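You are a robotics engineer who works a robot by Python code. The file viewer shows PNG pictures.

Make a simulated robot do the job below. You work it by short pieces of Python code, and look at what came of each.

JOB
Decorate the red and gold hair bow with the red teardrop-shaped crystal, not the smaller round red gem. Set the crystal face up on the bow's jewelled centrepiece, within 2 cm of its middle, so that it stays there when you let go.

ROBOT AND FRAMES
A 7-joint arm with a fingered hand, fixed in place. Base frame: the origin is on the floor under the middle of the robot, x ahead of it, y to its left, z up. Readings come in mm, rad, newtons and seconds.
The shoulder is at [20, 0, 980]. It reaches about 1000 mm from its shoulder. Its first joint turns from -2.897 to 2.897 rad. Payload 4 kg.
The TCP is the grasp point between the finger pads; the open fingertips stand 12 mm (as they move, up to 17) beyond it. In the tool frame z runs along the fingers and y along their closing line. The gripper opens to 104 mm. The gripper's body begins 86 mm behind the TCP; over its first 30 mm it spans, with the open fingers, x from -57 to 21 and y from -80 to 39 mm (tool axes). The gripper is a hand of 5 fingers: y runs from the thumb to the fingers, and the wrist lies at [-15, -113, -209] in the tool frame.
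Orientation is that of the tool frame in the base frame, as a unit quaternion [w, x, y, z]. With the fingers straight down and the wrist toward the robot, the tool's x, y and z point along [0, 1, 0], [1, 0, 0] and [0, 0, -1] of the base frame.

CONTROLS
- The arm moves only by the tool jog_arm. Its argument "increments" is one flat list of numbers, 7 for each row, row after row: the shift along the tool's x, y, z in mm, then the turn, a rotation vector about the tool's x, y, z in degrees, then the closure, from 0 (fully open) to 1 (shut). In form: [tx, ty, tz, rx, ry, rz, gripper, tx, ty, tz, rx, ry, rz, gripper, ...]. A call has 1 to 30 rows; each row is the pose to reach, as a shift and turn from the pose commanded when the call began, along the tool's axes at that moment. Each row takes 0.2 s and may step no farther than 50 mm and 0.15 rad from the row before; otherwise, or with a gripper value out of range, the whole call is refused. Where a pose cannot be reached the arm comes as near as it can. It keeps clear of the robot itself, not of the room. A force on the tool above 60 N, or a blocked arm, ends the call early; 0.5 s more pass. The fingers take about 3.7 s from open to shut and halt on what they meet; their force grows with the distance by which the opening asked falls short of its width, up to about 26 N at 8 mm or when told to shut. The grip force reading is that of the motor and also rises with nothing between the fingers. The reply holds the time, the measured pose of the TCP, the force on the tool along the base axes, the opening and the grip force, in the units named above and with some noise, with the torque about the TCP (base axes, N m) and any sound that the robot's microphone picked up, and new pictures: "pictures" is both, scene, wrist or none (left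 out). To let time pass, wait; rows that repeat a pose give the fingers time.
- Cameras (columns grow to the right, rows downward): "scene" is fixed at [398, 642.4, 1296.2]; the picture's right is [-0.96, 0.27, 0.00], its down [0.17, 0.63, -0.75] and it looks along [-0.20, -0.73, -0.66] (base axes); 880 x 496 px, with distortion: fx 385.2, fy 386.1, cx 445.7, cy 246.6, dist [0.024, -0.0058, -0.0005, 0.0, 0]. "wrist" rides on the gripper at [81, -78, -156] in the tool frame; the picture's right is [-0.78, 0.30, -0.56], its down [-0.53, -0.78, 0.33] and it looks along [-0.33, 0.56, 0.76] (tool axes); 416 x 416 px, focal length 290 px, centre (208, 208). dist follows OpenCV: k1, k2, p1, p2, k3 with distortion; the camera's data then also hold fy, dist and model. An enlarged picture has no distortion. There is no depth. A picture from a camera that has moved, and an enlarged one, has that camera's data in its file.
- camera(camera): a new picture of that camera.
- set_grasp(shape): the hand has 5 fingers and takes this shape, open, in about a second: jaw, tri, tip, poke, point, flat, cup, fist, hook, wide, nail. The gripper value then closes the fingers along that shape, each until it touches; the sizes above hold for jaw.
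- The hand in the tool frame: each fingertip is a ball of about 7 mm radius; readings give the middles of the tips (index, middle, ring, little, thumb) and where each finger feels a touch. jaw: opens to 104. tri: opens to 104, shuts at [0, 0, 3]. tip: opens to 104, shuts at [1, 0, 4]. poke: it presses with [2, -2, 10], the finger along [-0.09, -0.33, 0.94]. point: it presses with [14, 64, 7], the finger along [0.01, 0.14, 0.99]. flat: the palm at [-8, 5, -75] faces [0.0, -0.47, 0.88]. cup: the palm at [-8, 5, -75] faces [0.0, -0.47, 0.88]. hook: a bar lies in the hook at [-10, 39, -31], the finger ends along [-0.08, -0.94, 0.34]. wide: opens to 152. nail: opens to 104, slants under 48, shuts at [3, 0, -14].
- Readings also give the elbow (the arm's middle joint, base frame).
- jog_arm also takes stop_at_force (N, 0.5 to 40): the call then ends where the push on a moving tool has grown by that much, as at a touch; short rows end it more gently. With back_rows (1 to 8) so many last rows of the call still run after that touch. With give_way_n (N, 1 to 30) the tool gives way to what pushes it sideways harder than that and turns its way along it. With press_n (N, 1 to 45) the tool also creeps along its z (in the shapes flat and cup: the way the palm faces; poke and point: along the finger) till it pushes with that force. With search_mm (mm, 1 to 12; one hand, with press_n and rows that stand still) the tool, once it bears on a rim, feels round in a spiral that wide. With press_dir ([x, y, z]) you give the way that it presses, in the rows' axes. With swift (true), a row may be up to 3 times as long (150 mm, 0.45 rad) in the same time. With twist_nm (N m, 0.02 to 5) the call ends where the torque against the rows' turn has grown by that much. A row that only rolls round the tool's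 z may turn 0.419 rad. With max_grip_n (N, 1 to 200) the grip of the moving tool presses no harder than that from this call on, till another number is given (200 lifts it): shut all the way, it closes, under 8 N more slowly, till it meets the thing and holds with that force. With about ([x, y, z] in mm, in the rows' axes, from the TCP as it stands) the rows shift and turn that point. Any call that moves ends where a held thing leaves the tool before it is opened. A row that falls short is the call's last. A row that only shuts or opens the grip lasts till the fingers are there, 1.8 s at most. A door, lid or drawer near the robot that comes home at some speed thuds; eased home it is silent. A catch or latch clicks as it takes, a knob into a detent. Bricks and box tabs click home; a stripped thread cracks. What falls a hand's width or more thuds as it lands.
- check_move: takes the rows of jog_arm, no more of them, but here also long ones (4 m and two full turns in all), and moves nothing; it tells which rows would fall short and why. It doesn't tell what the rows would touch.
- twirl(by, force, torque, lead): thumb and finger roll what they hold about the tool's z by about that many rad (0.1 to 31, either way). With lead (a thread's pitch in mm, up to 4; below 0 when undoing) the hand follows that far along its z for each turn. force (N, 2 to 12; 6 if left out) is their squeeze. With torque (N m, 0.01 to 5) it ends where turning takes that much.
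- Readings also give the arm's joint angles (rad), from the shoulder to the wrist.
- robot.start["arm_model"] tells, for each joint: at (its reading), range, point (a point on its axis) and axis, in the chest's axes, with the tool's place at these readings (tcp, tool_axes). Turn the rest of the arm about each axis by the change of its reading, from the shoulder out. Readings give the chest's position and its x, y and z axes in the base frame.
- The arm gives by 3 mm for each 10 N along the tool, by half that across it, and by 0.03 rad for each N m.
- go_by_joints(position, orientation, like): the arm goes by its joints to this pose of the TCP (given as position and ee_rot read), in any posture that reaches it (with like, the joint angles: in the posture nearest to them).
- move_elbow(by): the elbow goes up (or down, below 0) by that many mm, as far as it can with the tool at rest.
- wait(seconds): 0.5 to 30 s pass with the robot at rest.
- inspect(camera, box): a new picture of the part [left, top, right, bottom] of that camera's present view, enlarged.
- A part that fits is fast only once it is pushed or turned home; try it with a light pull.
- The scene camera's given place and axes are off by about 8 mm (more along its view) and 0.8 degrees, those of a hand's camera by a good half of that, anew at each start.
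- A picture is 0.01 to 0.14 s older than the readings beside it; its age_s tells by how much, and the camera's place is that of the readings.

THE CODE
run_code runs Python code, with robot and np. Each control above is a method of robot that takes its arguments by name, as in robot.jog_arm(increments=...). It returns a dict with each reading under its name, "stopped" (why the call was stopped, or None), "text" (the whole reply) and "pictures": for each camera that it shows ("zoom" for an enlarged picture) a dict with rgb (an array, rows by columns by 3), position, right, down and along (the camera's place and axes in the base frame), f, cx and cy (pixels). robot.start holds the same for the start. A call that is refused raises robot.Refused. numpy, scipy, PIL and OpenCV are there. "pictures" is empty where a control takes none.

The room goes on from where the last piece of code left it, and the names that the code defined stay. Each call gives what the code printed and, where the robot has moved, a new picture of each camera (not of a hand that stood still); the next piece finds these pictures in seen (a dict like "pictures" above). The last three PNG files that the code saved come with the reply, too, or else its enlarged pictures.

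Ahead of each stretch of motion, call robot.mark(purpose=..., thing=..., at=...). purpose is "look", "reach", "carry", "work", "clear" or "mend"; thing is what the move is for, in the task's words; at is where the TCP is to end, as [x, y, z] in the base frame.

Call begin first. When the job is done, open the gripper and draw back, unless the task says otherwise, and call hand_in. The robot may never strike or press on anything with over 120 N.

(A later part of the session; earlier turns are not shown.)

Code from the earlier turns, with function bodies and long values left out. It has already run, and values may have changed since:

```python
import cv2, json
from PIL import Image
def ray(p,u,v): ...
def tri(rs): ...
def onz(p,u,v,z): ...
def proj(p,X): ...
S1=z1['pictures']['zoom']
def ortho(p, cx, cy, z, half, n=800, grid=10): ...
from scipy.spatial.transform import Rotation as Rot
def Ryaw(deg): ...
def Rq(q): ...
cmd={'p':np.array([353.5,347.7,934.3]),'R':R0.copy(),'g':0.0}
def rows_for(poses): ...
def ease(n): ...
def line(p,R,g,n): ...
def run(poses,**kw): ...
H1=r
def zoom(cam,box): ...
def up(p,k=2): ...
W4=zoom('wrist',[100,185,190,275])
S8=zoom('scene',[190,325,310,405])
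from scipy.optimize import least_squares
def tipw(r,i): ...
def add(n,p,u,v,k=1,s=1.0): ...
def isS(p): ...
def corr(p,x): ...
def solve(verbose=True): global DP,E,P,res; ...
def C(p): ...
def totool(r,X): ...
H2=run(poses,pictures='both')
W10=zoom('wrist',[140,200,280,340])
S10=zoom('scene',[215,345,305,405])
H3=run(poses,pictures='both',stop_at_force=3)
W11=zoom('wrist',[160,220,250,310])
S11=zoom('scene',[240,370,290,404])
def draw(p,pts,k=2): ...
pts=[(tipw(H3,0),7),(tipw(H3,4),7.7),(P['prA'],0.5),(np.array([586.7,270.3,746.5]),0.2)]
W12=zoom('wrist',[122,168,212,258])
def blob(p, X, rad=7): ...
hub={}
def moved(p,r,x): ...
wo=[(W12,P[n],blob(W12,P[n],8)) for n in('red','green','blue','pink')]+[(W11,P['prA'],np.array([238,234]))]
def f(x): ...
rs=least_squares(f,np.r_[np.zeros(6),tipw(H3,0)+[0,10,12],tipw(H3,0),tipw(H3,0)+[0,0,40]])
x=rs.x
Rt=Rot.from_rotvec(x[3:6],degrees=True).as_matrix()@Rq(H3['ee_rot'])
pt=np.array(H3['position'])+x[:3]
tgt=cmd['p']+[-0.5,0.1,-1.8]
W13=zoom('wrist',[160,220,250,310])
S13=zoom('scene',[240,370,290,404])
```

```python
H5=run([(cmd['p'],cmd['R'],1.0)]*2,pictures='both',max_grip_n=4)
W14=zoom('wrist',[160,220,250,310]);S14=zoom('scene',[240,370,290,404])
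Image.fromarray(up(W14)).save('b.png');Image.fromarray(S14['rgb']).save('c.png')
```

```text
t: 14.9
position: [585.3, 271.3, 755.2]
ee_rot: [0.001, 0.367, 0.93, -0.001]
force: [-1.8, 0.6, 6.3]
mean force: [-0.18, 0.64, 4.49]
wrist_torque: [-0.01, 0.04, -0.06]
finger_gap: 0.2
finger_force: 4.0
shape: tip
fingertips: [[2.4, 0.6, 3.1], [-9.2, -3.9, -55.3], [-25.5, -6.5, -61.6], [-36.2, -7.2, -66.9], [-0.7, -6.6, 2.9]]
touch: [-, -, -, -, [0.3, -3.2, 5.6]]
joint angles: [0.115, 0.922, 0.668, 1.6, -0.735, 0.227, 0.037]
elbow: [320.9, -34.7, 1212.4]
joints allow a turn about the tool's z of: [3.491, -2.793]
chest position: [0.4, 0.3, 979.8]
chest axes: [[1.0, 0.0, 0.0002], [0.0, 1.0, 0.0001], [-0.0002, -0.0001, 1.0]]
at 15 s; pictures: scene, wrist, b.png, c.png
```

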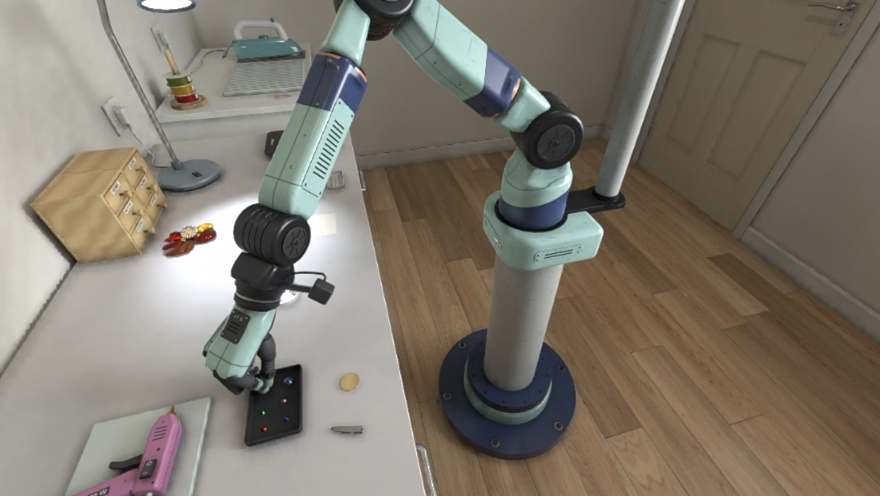

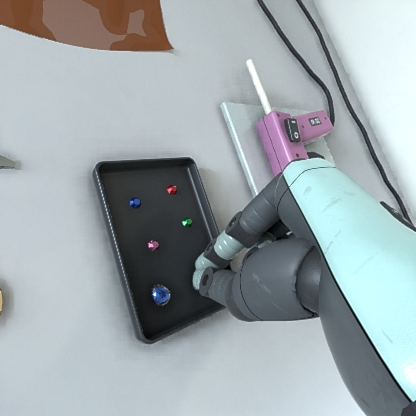

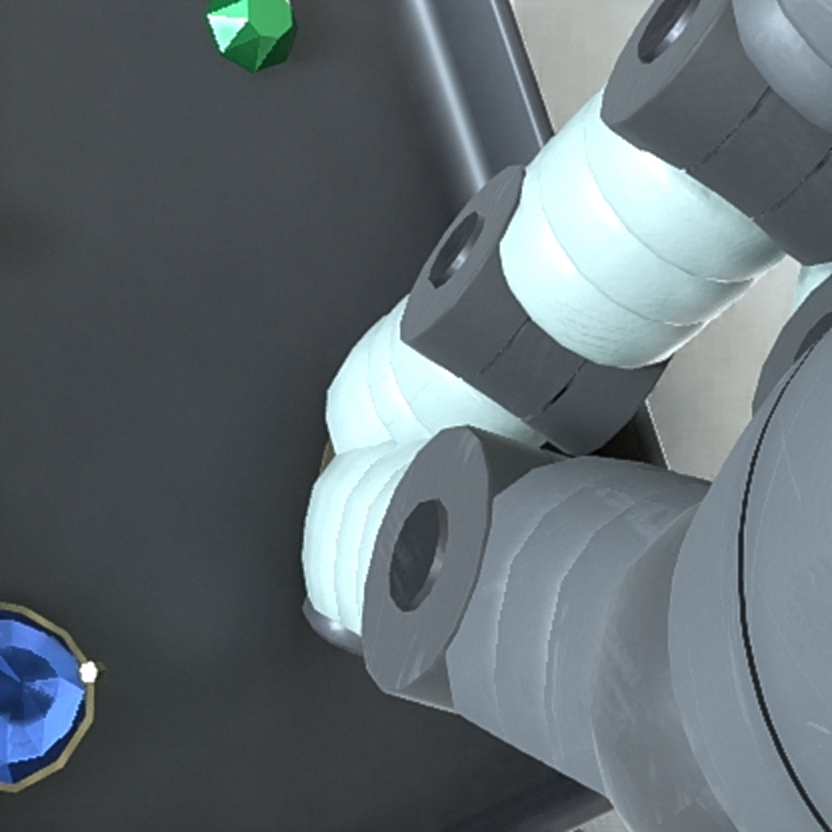

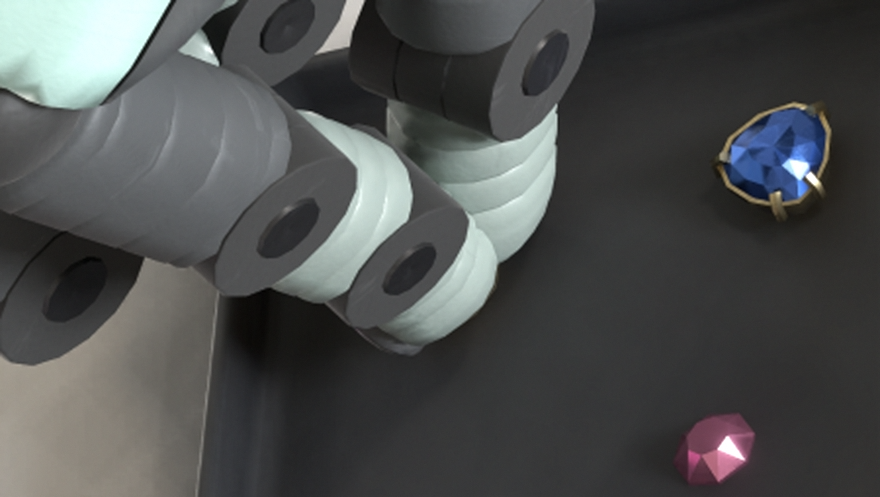

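```python
W15=zoom('wrist',[175,245,235,305]);S15=zoom('scene',[248,376,284,400])
def gam(im,g=0.55): return (255*(im/255.)**g).astype('uint8')
Image.fromarray(up(W15)).save('b.png');Image.fromarray(gam(up(S15))).save('c.png')
```

```text
at 17 s; pictures: b.png, c.png
```

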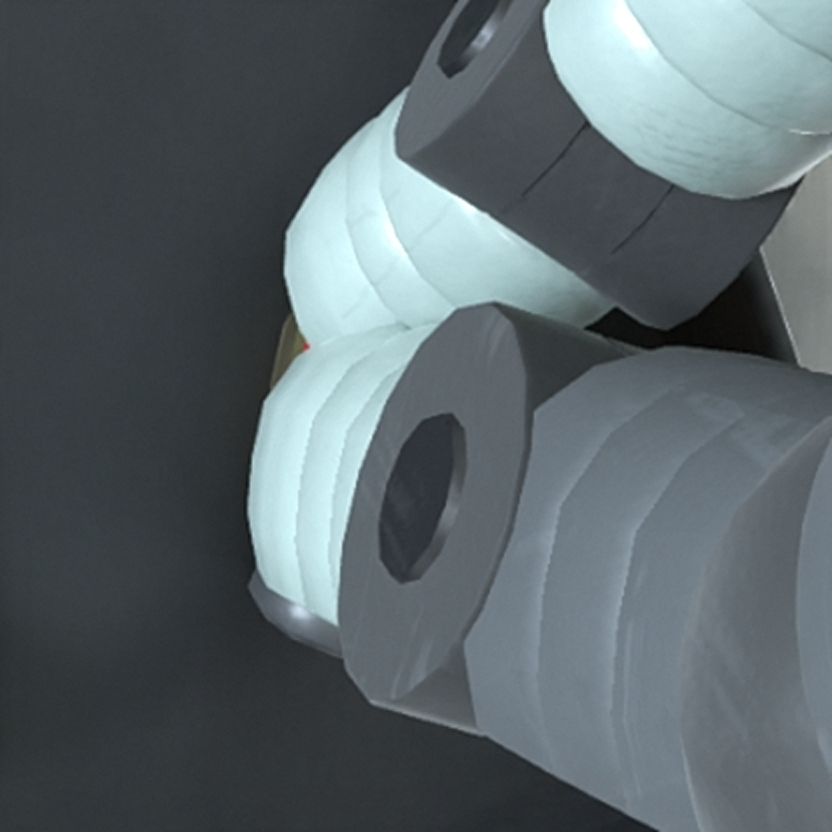

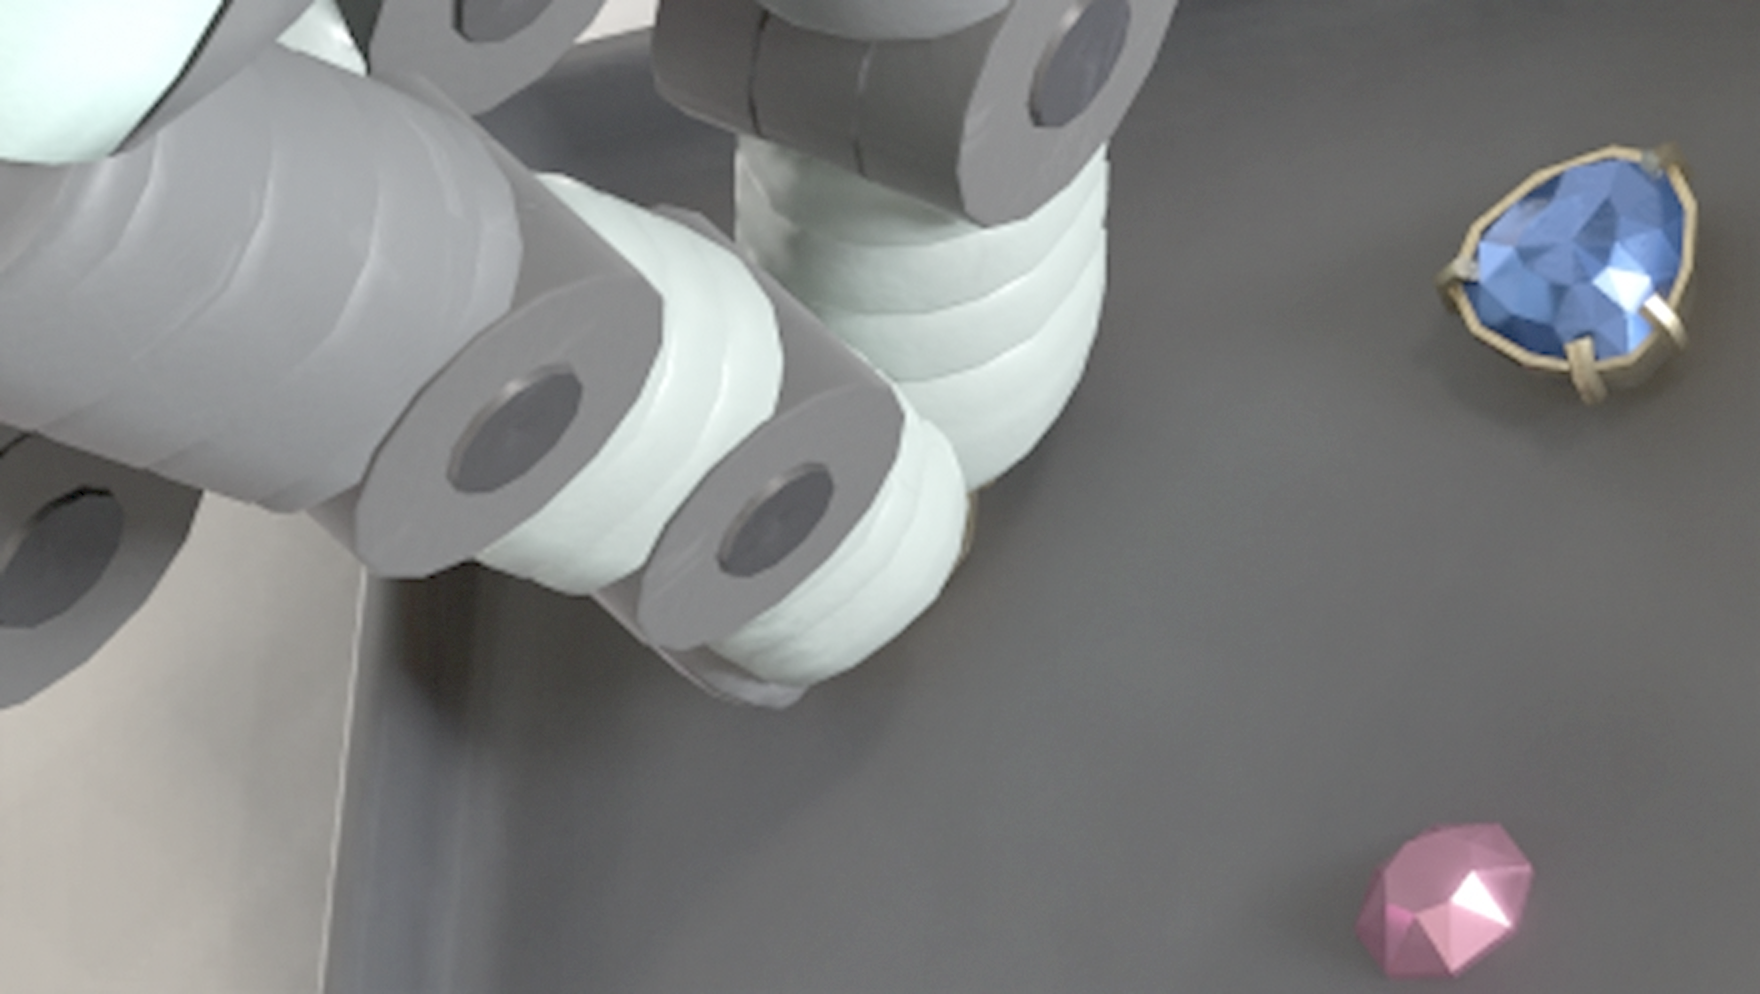

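```python
robot.mark(purpose='carry',thing='red teardrop-shaped crystal',at=[586,270.5,768])
p0=cmd['p'].copy()
H6=run([(p0+[0,0,dz],cmd['R'],1.0) for dz in (1,2.2,3.6,5.2,7,9.5,12.5,15)],pictures='both')
W16=zoom('wrist',[160,220,250,310]);S16=zoom('scene',[236,366,292,404])
Image.fromarray(up(W16)).save('b.png');Image.fromarray(gam(S16['rgb'])).save('c.png')
```

```text
t: 19.0
position: [585.6, 270.4, 768.1]
ee_rot: [0.001, 0.367, 0.93, -0.001]
force: [-0.5, 0.5, -0.3]
wrist_torque: [0.01, -0.01, -0.01]
finger_gap: 0.2
finger_force: 2.9
shape: tip
fingertips: [[2.1, 3.3, 3.4], [-8.9, -4.5, -48.7], [-24.7, -7.2, -57.1], [-36.3, -7.7, -63.4], [-1.3, -7.9, 3.5]]
joint angles: [0.131, 0.906, 0.691, 1.6, -0.723, 0.255, 0.026]
elbow: [316.0, -40.8, 1213.8]
joints allow a turn about the tool's z of: [3.491, -2.793]
chest position: [0.6, 0.3, 979.8]
chest axes: [[1.0, 0.0, 0.0], [0.0, 1.0, 0.0], [0.0, 0.0, 1.0]]
at 19 s; pictures: scene, wrist, b.png, c.png
```

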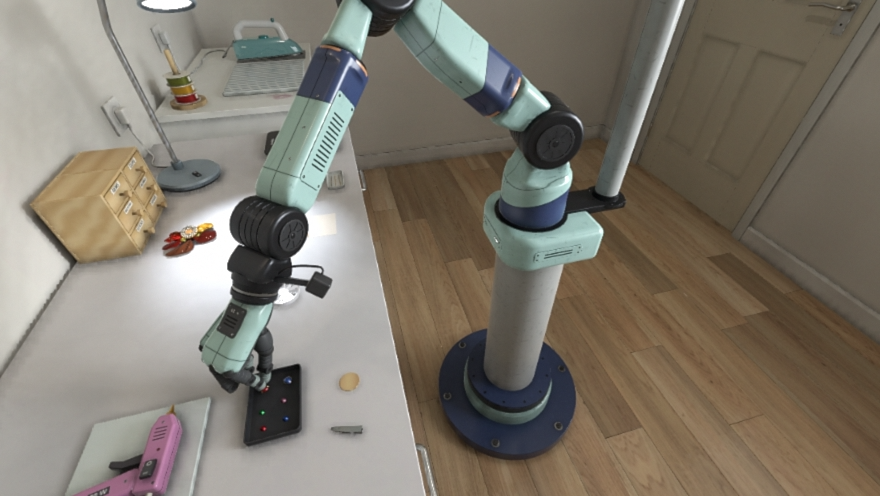

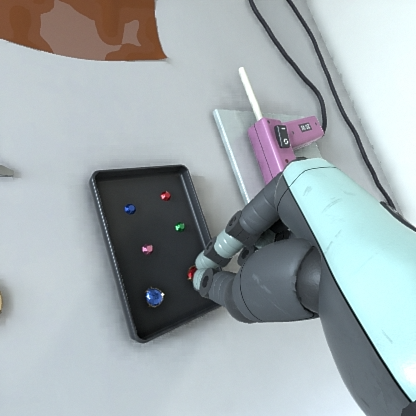

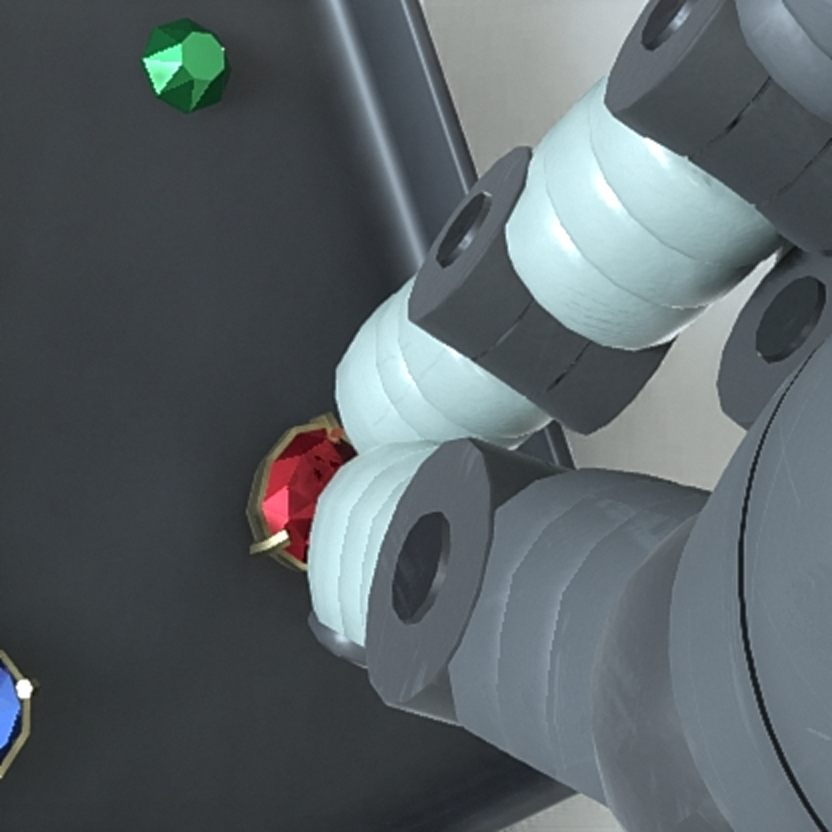

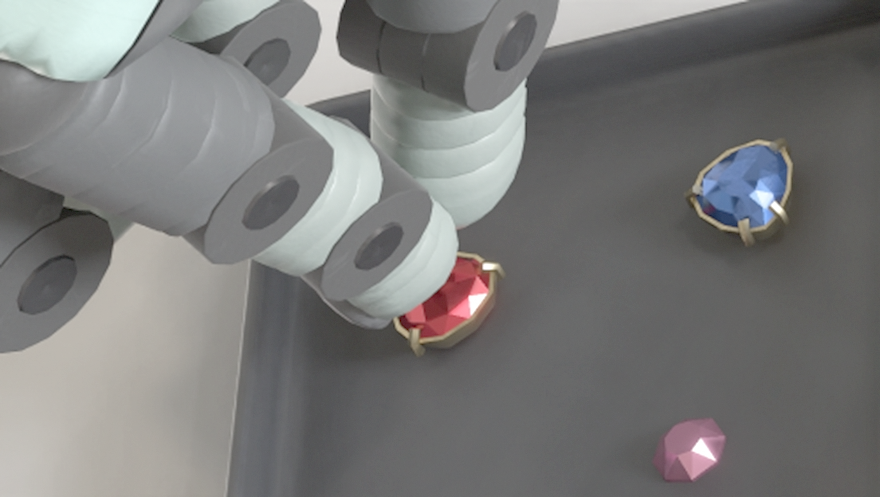

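```python
S17=zoom('scene',[225,355,325,455]);W17=zoom('wrist',[75,160,265,350])
# nail-shape joints from the earlier picture
def onplane_tool(p,r,u,v,xt):
    o,d=ray(C(p),u,v);R=Rq(r['ee_rot']);ot=totool(r,o);dt=R.T@d;return ot+dt*(xt-ot[0])/dt[0]
for xt in(7,8,9,10):print('PIP',onplane_tool(S8,H1,265,412.5,xt),'DIP',onplane_tool(S8,H1,354,402.5,xt))
Image.fromarray(np.hstack([ortho(C(S17),570,297,742.3,62,800),ortho(C(S17),570,297,751.5,62,800)])).save('a.png')
Image.fromarray(np.hstack([ortho(C(p),587,270,746.3,10,500,grid=5) for p in (S10,S16,W16)])).save('b.png')
```

```text
PIP [  7.    47.36 -33.79] DIP [  7.    33.03 -15.28]
PIP [  8.    47.56 -35.03] DIP [  8.    33.27 -16.57]
PIP [  9.    47.76 -36.27] DIP [  9.    33.51 -17.86]
PIP [ 10.    47.97 -37.52] DIP [ 10.    33.75 -19.15]
at 21 s; pictures: a.png, b.png
```

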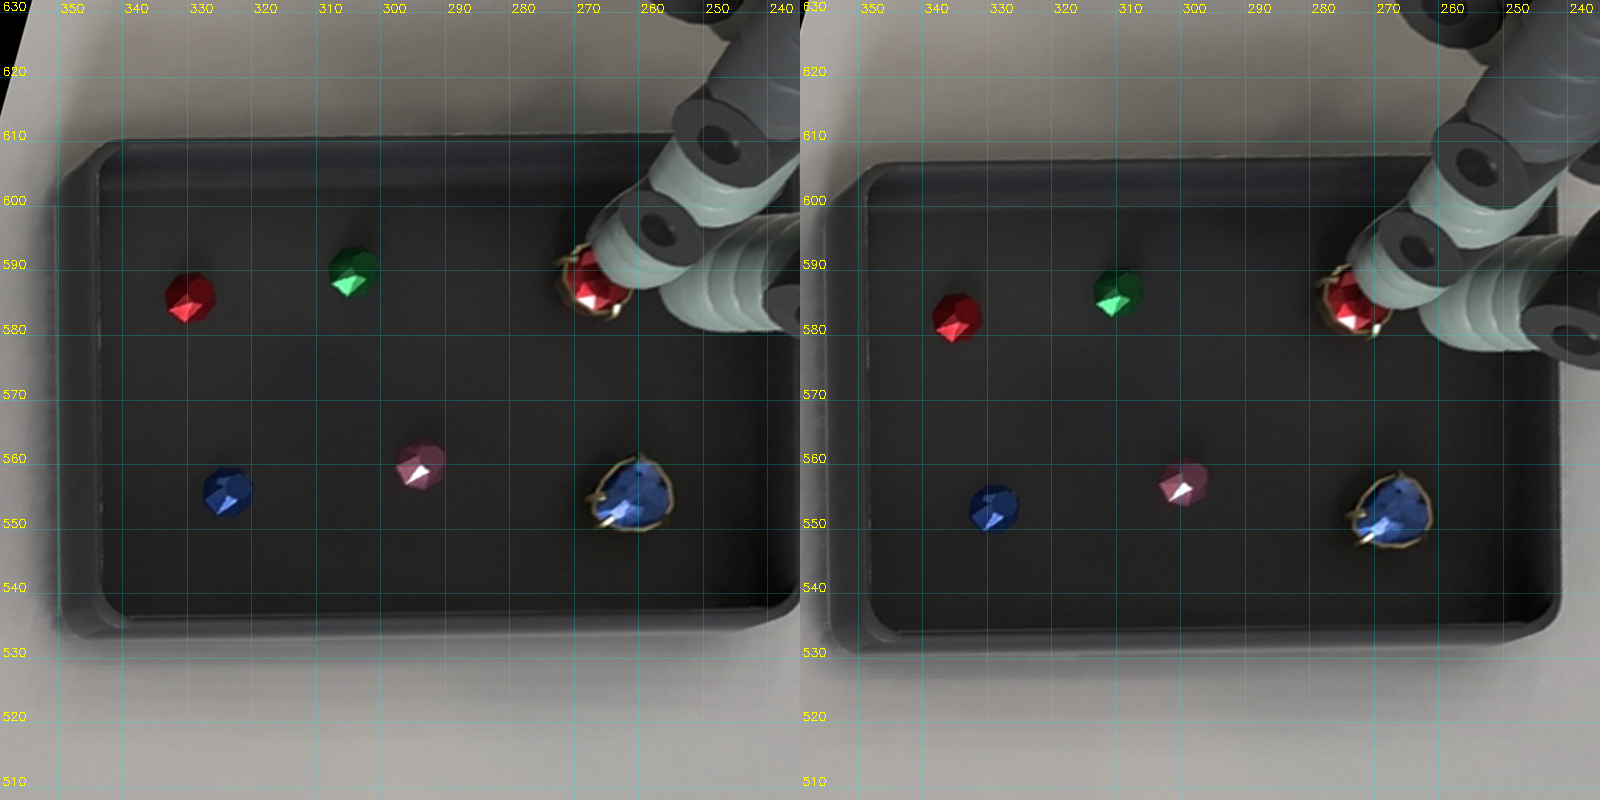

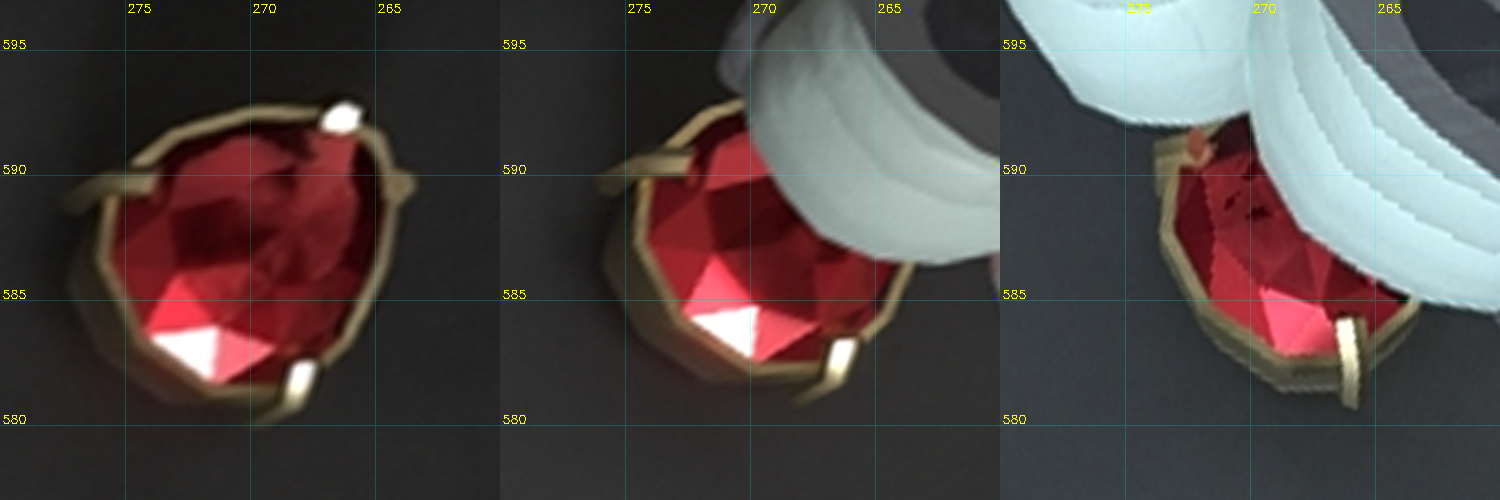

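```python
print(robot.check_move(increments=rows_for([([574,294,775],Ryaw(94),0.8),([574,294,750],Ryaw(94),0.8),([574,294,800],Ryaw(94),0.8),([765,-148,800],Ryaw(30),0.8),([765,-148,770],Ryaw(30),0.8)]))['text'])
robot.mark(purpose='mend',thing='red teardrop-shaped crystal',at=[586,257.0,755.8])
p0=cmd['p'].copy();p1=np.array([586.0,257.0,755.8])
n=12;poses=[]
def sm(s): s=np.clip(s,0,1);return s*s*(3-2*s)
for i in range(1,n+1):
    a_=sm(i/9);b_=sm((i-6)/6)
    poses.append((np.r_[p0[:2]+(p1[:2]-p0[:2])*a_,p0[2]+(p1[2]-p0[2])*b_],Ryaw(47*(1-a_)),0.968))
H7=run(poses,pictures='both')
W18=zoom('wrist',[160,220,250,310]);S18=zoom('scene',[236,366,292,404])
Image.fromarray(up(W18)).save('b.png');Image.fromarray(gam(S18['rgb'])).save('c.png')
```

```text
every row is in reach
fingertips at the last pose, as now bent (base frame): [[765.0, -144.0, 766.0], [765.0, -157.0, 818.0], [771.0, -173.0, 826.0], [775.0, -183.0, 833.0], [757.0, -153.0, 767.0]]
t: 26.0
position: [585.8, 258.1, 754.5]
ee_rot: [0.001, 0.706, 0.708, 0.002]
force: [0.2, 0.4, 0.6]
wrist_torque: [-0.03, 0.01, 0.0]
finger_gap: 3.1
finger_force: 0.0
shape: tip
fingertips: [[1.1, 8.5, 5.9], [-9.5, -4.5, -47.1], [-24.8, -7.0, -55.9], [-35.5, -8.7, -62.5], [-0.2, -9.7, 2.2]]
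joint angles: [-0.773, 0.81, -0.386, 1.662, -0.393, 0.157, 0.949]
elbow: [214.9, 192.5, 1244.4]
joints allow a turn about the tool's z of: [2.618, -3.665]
chest position: [0.6, 0.3, 979.8]
chest axes: [[1.0, 0.0, 0.0], [0.0, 1.0, 0.0], [0.0, 0.0, 1.0]]
at 26 s; pictures: scene, wrist, b.png, c.png
```

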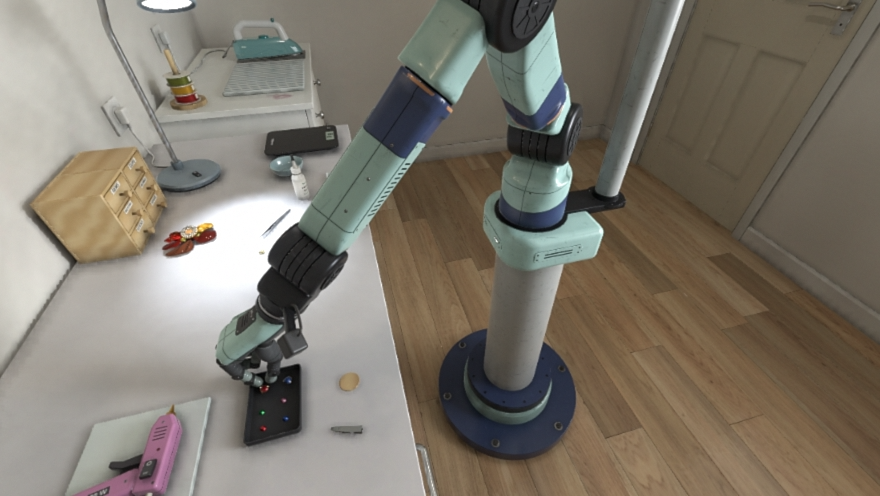

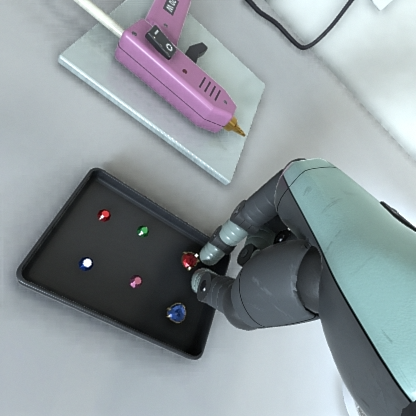

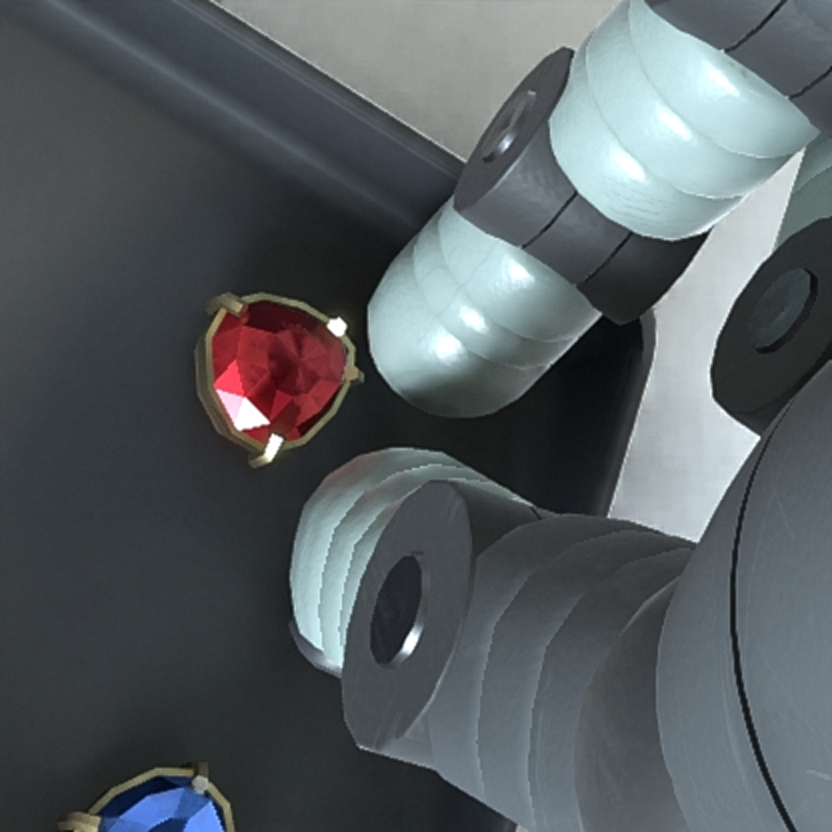

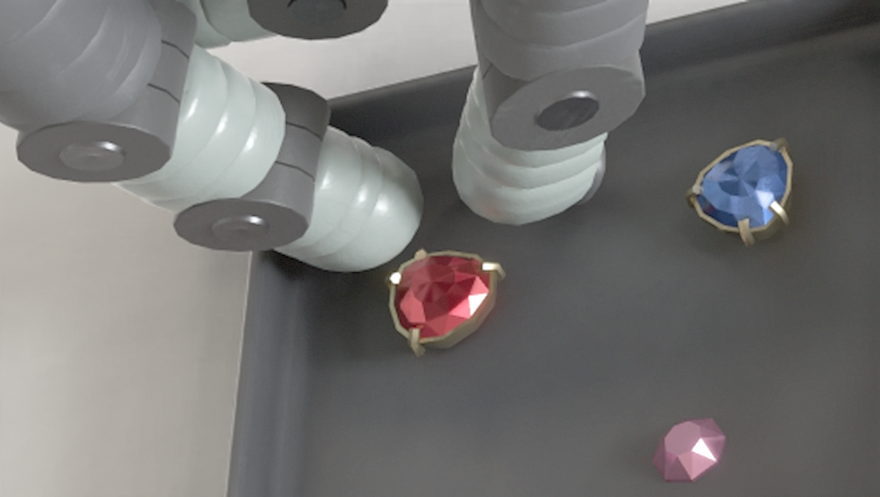

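```python
def blob(p,X,rad=7,thr=28):
    q=C(p);u=proj(q,X);rr=rad*q['f']/((X-q['position'])@q['along'])
    im=cv2.GaussianBlur(p['rgb'],(3,3),0).astype(float);ch=im.max(2)-im.min(2)
    m=((ch>thr)|(im.max(2)>170))
    yy,xx=np.mgrid[0:m.shape[0],0:m.shape[1]];m&=(np.hypot(xx-u[0],yy-u[1])<rr)
    n,l,s,c=cv2.connectedComponentsWithStats(m.astype('uint8'));k=1+np.argmax(s[1:,4])
    h=cv2.convexHull(np.argwhere(l==k)[:,::-1].astype('int32'));M=cv2.moments(h)
    return np.array([M['m10']/M['m00'],M['m01']/M['m00']])+0.25
G={'green':np.array([589.7,304.3,742.3]),'pink':np.array([559.8,293.7,742.3]),'red':np.array([585.7,329.7,742.3]),'blue':np.array([555.7,323.8,742.3])}
for n in G:
    # shift relative to the first picture, to cancel the detector's bias
    d=onz(C(S17),*blob(S17,G[n],thr=18),742.3)-onz(C(S1),*blob(S1,P[n],thr=18),742.3);G[n]=P[n]+d;print(n,G[n])
def truepose(r):
    w=r['pictures']['wrist'];U=np.array([proj(C(w),G[n]) for n in G]);c=(U.max(0)+U.min(0))/2;h=(U.max(0)-U.min(0)).max()/2+12
    z=zoom('wrist',[c[0]-h,c[1]-h,c[0]+h,c[1]+h])
    o=[(G[n],blob(z,G[n],8,24)) for n in G]
    def f(x): return np.r_[np.ravel([proj(moved(z,r,x),X)-u for X,u in o]),x[:3]/3,x[3:]/0.2]
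    s=least_squares(f,np.zeros(6));print('offset',s.x,'cost',round(s.cost,1),'true',np.array(r['position'])+s.x[:3]);return s.x
x7=truepose(H7)
for n,w,s in [('dip',(508,125),(241,229)),('ip',(396,610),(567,109)),('prA',(337,326),(395,278))]:
    X,e=tri([ray(moved(W18,H7,x7),w[0]/2,w[1]/2),ray(C(S18),*s)]);print(n,X,totool(H7,X-x7[:3]),e)
Image.fromarray(draw(S18,[(tipw(H7,0)+x7[:3],7),(tipw(H7,4)+x7[:3],7.7)],1)).save('b.png')
```

```text
green [589.76 304.49 742.45]
pink [559.98 294.28 742.32]
red [585.81 329.8  742.24]
blue [555.88 323.93 742.09]
offset [-0.23  1.18  0.89  0.03 -0.04  0.  ] cost 1.0 true [585.57 259.28 755.39]
dip [604.08 266.91 765.32] [ 7.59 18.58 -9.84] [0.1, 0.1]
ip [565.23 268.58 776.1 ] [  9.39 -20.23 -20.79] [0.2, 0.2]
prA [593.12 265.4  746.78] [6.09 7.53 8.65] [0.0, 0.0]
at 26 s; pictures: b.png
```

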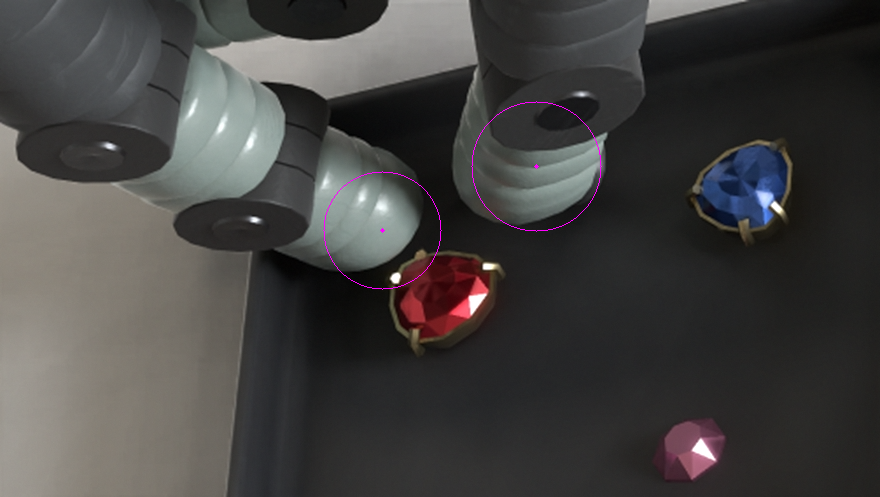

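```python
robot.mark(purpose='work',thing='red teardrop-shaped crystal',at=[578,285,756])
p0=cmd['p'].copy();pa=p0+[0,8,0.3];pb=p0+[-8,27.3,0.3]
poses=[((1-s)**2*p0+2*s*(1-s)*pa+s*s*pb,cmd['R'],0.968) for s in ease(10)]
H8=run(poses,pictures='both')
W19=zoom('wrist',[160,220,250,310]);S19=zoom('scene',[240,376,304,420])
Image.fromarray(up(W19)).save('b.png');Image.fromarray(gam(S19['rgb'])).save('c.png')
```

```text
t: 28.3
position: [578.1, 284.5, 755.6]
ee_rot: [0.001, 0.706, 0.708, 0.002]
force: [0.2, -0.6, -0.4]
wrist_torque: [0.01, -0.02, 0.01]
finger_gap: 3.1
finger_force: 0.1
shape: tip
fingertips: [[1.1, 8.5, 5.9], [-9.5, -4.5, -47.1], [-24.8, -7.0, -55.9], [-35.5, -8.7, -62.5], [-0.2, -9.7, 2.2]]
joint angles: [-0.841, 0.826, -0.41, 1.639, -0.375, 0.188, 0.984]
elbow: [206.3, 208.5, 1234.8]
joints allow a turn about the tool's z of: [2.618, -3.665]
chest position: [0.6, 0.3, 979.8]
chest axes: [[1.0, 0.0, 0.0], [0.0, 1.0, 0.0], [0.0, 0.0, 1.0]]
at 28 s; pictures: scene, wrist, b.png, c.png
```

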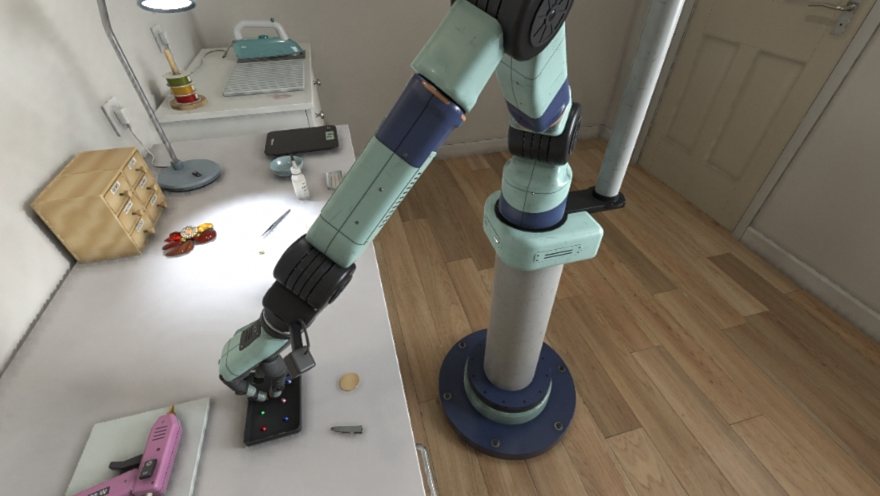

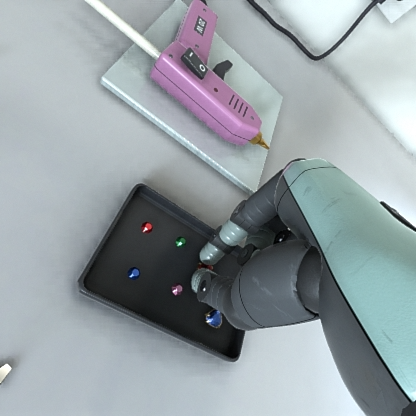

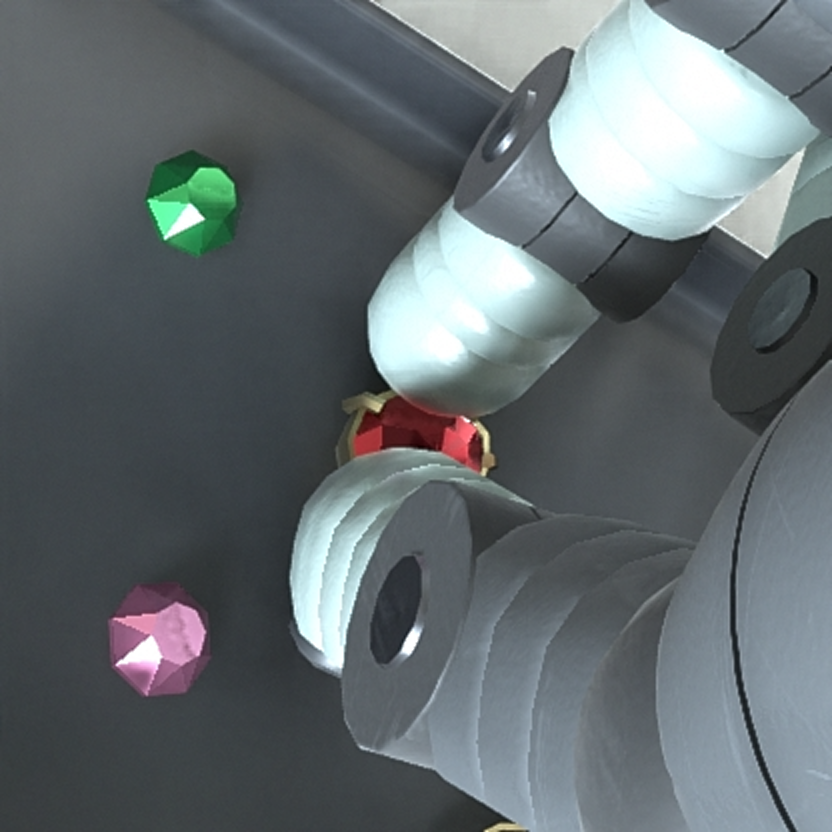

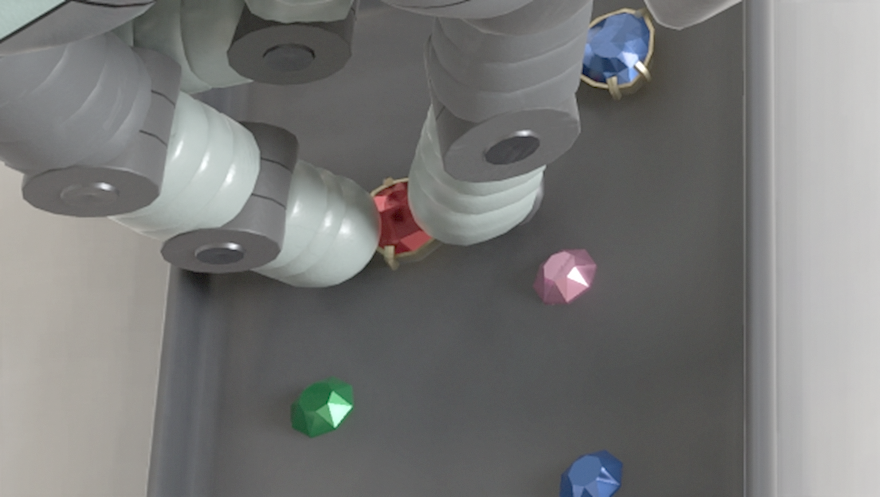

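```python
x8=truepose(H8)
def ortho2(q,*a,**k): return ortho(q,*a,**k)
Image.fromarray(np.hstack([ortho(C(S19),578,286,746.3,12,600,grid=5),ortho(moved(W19,H8,x8),578,286,746.3,12,600,grid=5),ortho(moved(W18,H7,x7),588,269,746.3,12,600,grid=5)])).save('b.png')
```

```text
offset [ 1.18  1.53  0.14  0.03 -0.01  0.03] cost 0.6 true [579.28 286.03 755.74]
at 28 s; pictures: b.png
```

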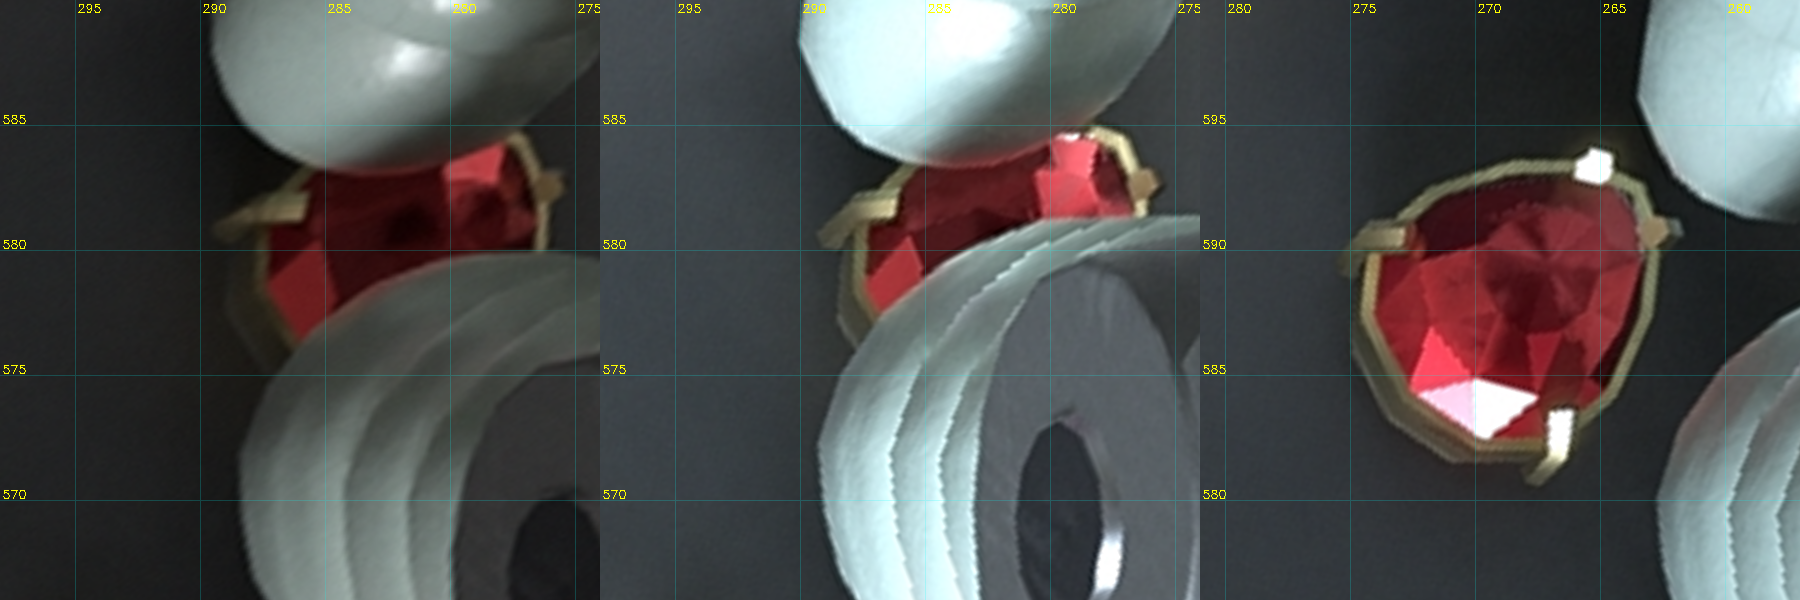

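```python
robot.mark(purpose='mend',thing='red teardrop-shaped crystal',at=[579,284,755.8])
p0=cmd['p'].copy();R=cmd['R'];ps=np.array([581.5,267.5,755.8]);pe=np.array([578.6,284.3,755.8])
poses=[(p0+[0,0,3.5],R,0.968),(p0+[0.2,-1,7],R,0.968),(p0+[1,-5,8],R,1),(p0+[2.2,-11,8],R,1),(ps+[-0.2,0.8,6.5],R,1),(ps+[0,0,3],R,1),(ps+[0,0,0.5],R,1)]
poses+=[(ps+(pe-ps)*s,R,1) for s in ease(7)]
H9=run(poses,pictures='both')
W20=zoom('wrist',[160,220,250,310]);S20=zoom('scene',[240,376,304,420])
x9=truepose(H9)
Image.fromarray(up(W20)).save('a.png');Image.fromarray(gam(S20['rgb'])).save('c.png')
Image.fromarray(np.hstack([ortho(C(S20),578,292,746.3,12,600,grid=5),ortho(moved(W20,H9,x9),578,292,746.3,12,600,grid=5)])).save('b.png')
```

```text
t: 31.6
position: [578.4, 284.7, 755.5]
ee_rot: [0.001, 0.706, 0.708, 0.002]
force: [0.4, -0.7, 0.6]
wrist_torque: [0.02, 0.01, -0.03]
finger_gap: 0.0
finger_force: 3.6
shape: tip
fingertips: [[1.5, 3.9, 3.4], [-8.7, -4.0, -54.6], [-25.2, -5.0, -61.8], [-36.3, -6.1, -68.8], [-0.1, -7.1, 3.1]]
joint angles: [-0.841, 0.827, -0.412, 1.639, -0.368, 0.19, 0.979]
elbow: [205.7, 207.0, 1236.5]
joints allow a turn about the tool's z of: [2.618, -3.665]
chest position: [0.6, 0.3, 979.8]
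chest axes: [[1.0, 0.0, 0.0], [0.0, 1.0, 0.0], [0.0, 0.0, 1.0]]
offset [ 1.23  1.44 -0.02  0.02 -0.02  0.05] cost 0.5 true [579.63 286.14 755.48]
at 32 s; pictures: scene, wrist, a.png, c.png, b.png
```

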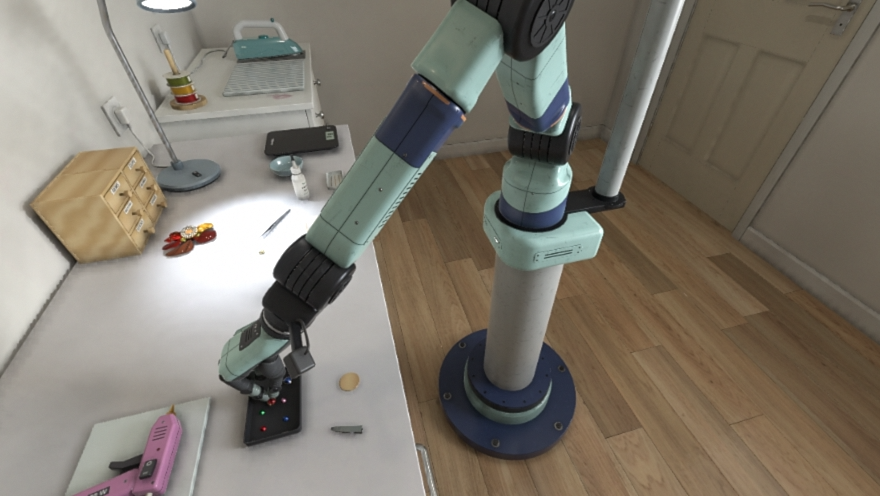

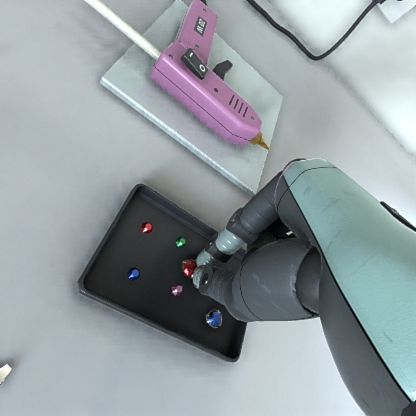

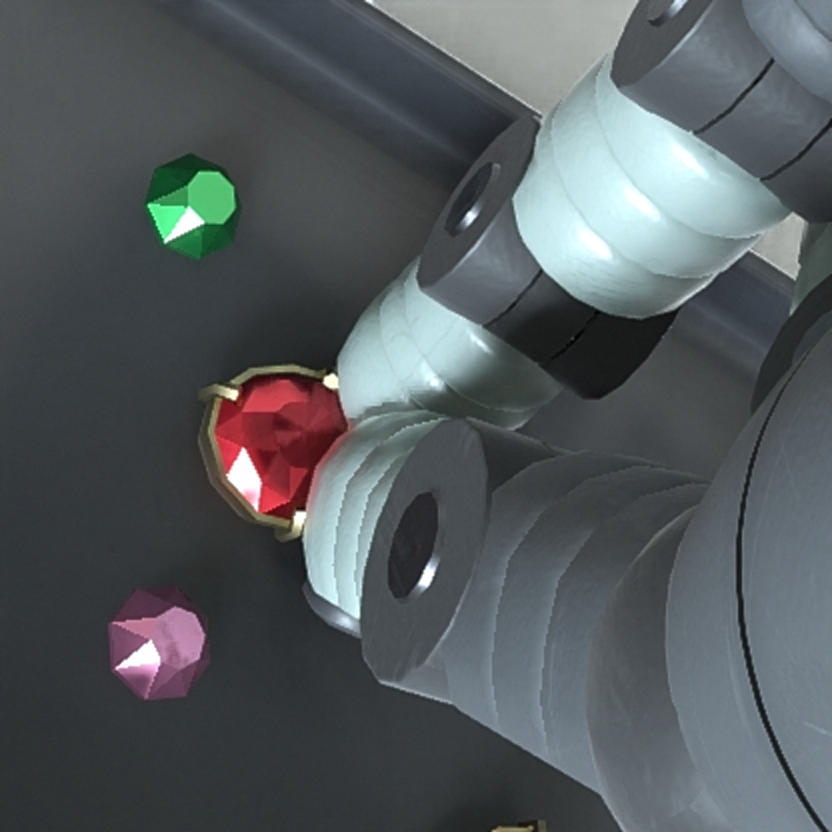

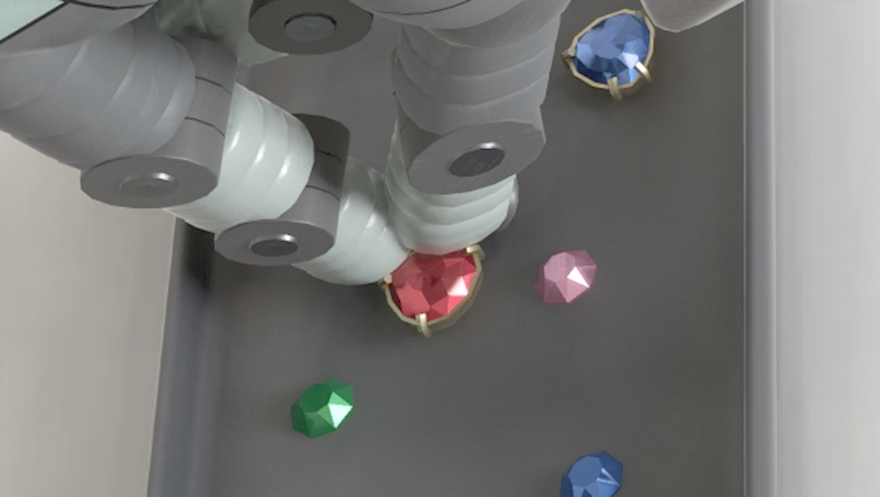

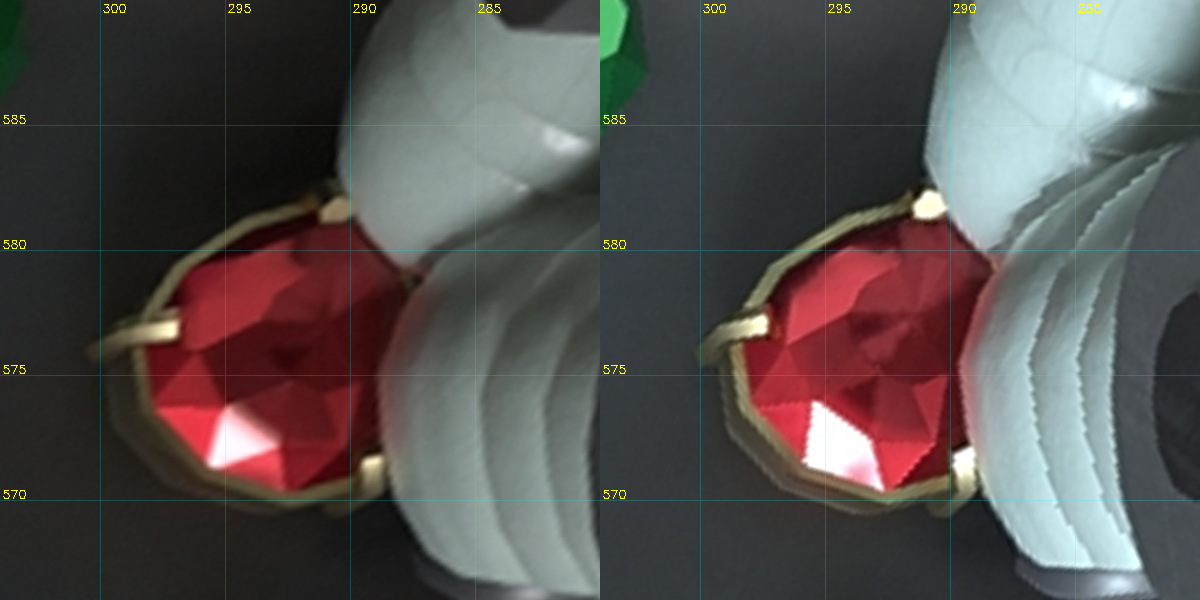

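```python
robot.mark(purpose='reach',thing='red teardrop-shaped crystal',at=[579.2,294,734.5])
p0=cmd['p'].copy();p1=np.array([579.2,294,776.]);n=17;poses=[]
for i in range(1,n+1):
    a_=sm((i-1)/16);b_=sm(i/6)
    poses.append((np.r_[p0[:2]+(p1[:2]-p0[:2])*a_,p0[2]+(p1[2]-p0[2])*b_],Ryaw(88*a_),1-np.clip((i-4)/13,0,1)*0.7))
r=run(poses,max_grip_n=5)
r=robot.set_grasp(shape='nail');cmd['g']=0.0
n=18;poses=[(np.array([579.2,294,776-27*sm((i-11)/7)]),Ryaw(88+5*sm(i/10)),0.805*min(1,i/14)) for i in range(1,n+1)]
H10=run(poses,pictures='both')
W21=zoom('wrist',[140,195,290,345]);S21=zoom('scene',[215,355,335,450])
Image.fromarray(up(W21)).save('a.png');Image.fromarray(gam(up(S21))).save('c.png')
```

```text
t: 35.5
position: [577.5, 293.4, 776.3]
ee_rot: [0.001, 0.02, 1.0, -0.001]
force: [0.2, 0.0, 0.1]
wrist_torque: [0.02, 0.04, 0.01]
finger_gap: 72.6
finger_force: 0.0
shape: tip
fingertips: [[0.4, 43.2, 4.4], [-8.4, -4.0, -47.2], [-24.9, -6.4, -55.2], [-36.4, -8.4, -62.3], [0.0, -44.1, 3.5]]
joint angles: [0.307, 1.278, 1.196, 1.337, -0.684, 0.805, -0.876]
elbow: [368.2, -111.7, 1091.0]
joints allow a turn about the tool's z of: [4.014, -1.571]
chest position: [0.6, 0.3, 979.8]
chest axes: [[1.0, 0.0, 0.0], [0.0, 1.0, 0.0], [0.0, 0.0, 1.0]]
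t: 40.7
position: [578.9, 293.1, 749.3]
ee_rot: [0.001, -0.028, 1.0, 0.001]
force: [0.0, 0.1, -0.1]
wrist_torque: [0.01, 0.0, -0.01]
finger_gap: 20.6
finger_force: 0.1
shape: nail
fingertips: [[3.1, 16.4, -14.3], [-8.4, -4.0, -47.2], [-24.9, -6.4, -55.2], [-36.5, -7.8, -61.2], [3.2, -17.4, -15.1]]
joint angles: [0.291, 1.346, 1.197, 1.288, -0.684, 0.85, -0.998]
elbow: [372.7, -106.6, 1061.6]
joints allow a turn about the tool's z of: [4.189, -1.92]
chest position: [0.6, 0.3, 979.8]
chest axes: [[1.0, 0.0, 0.0], [0.0, 1.0, 0.0], [0.0, 0.0, 1.0]]
at 41 s; pictures: scene, wrist, a.png, c.png
```

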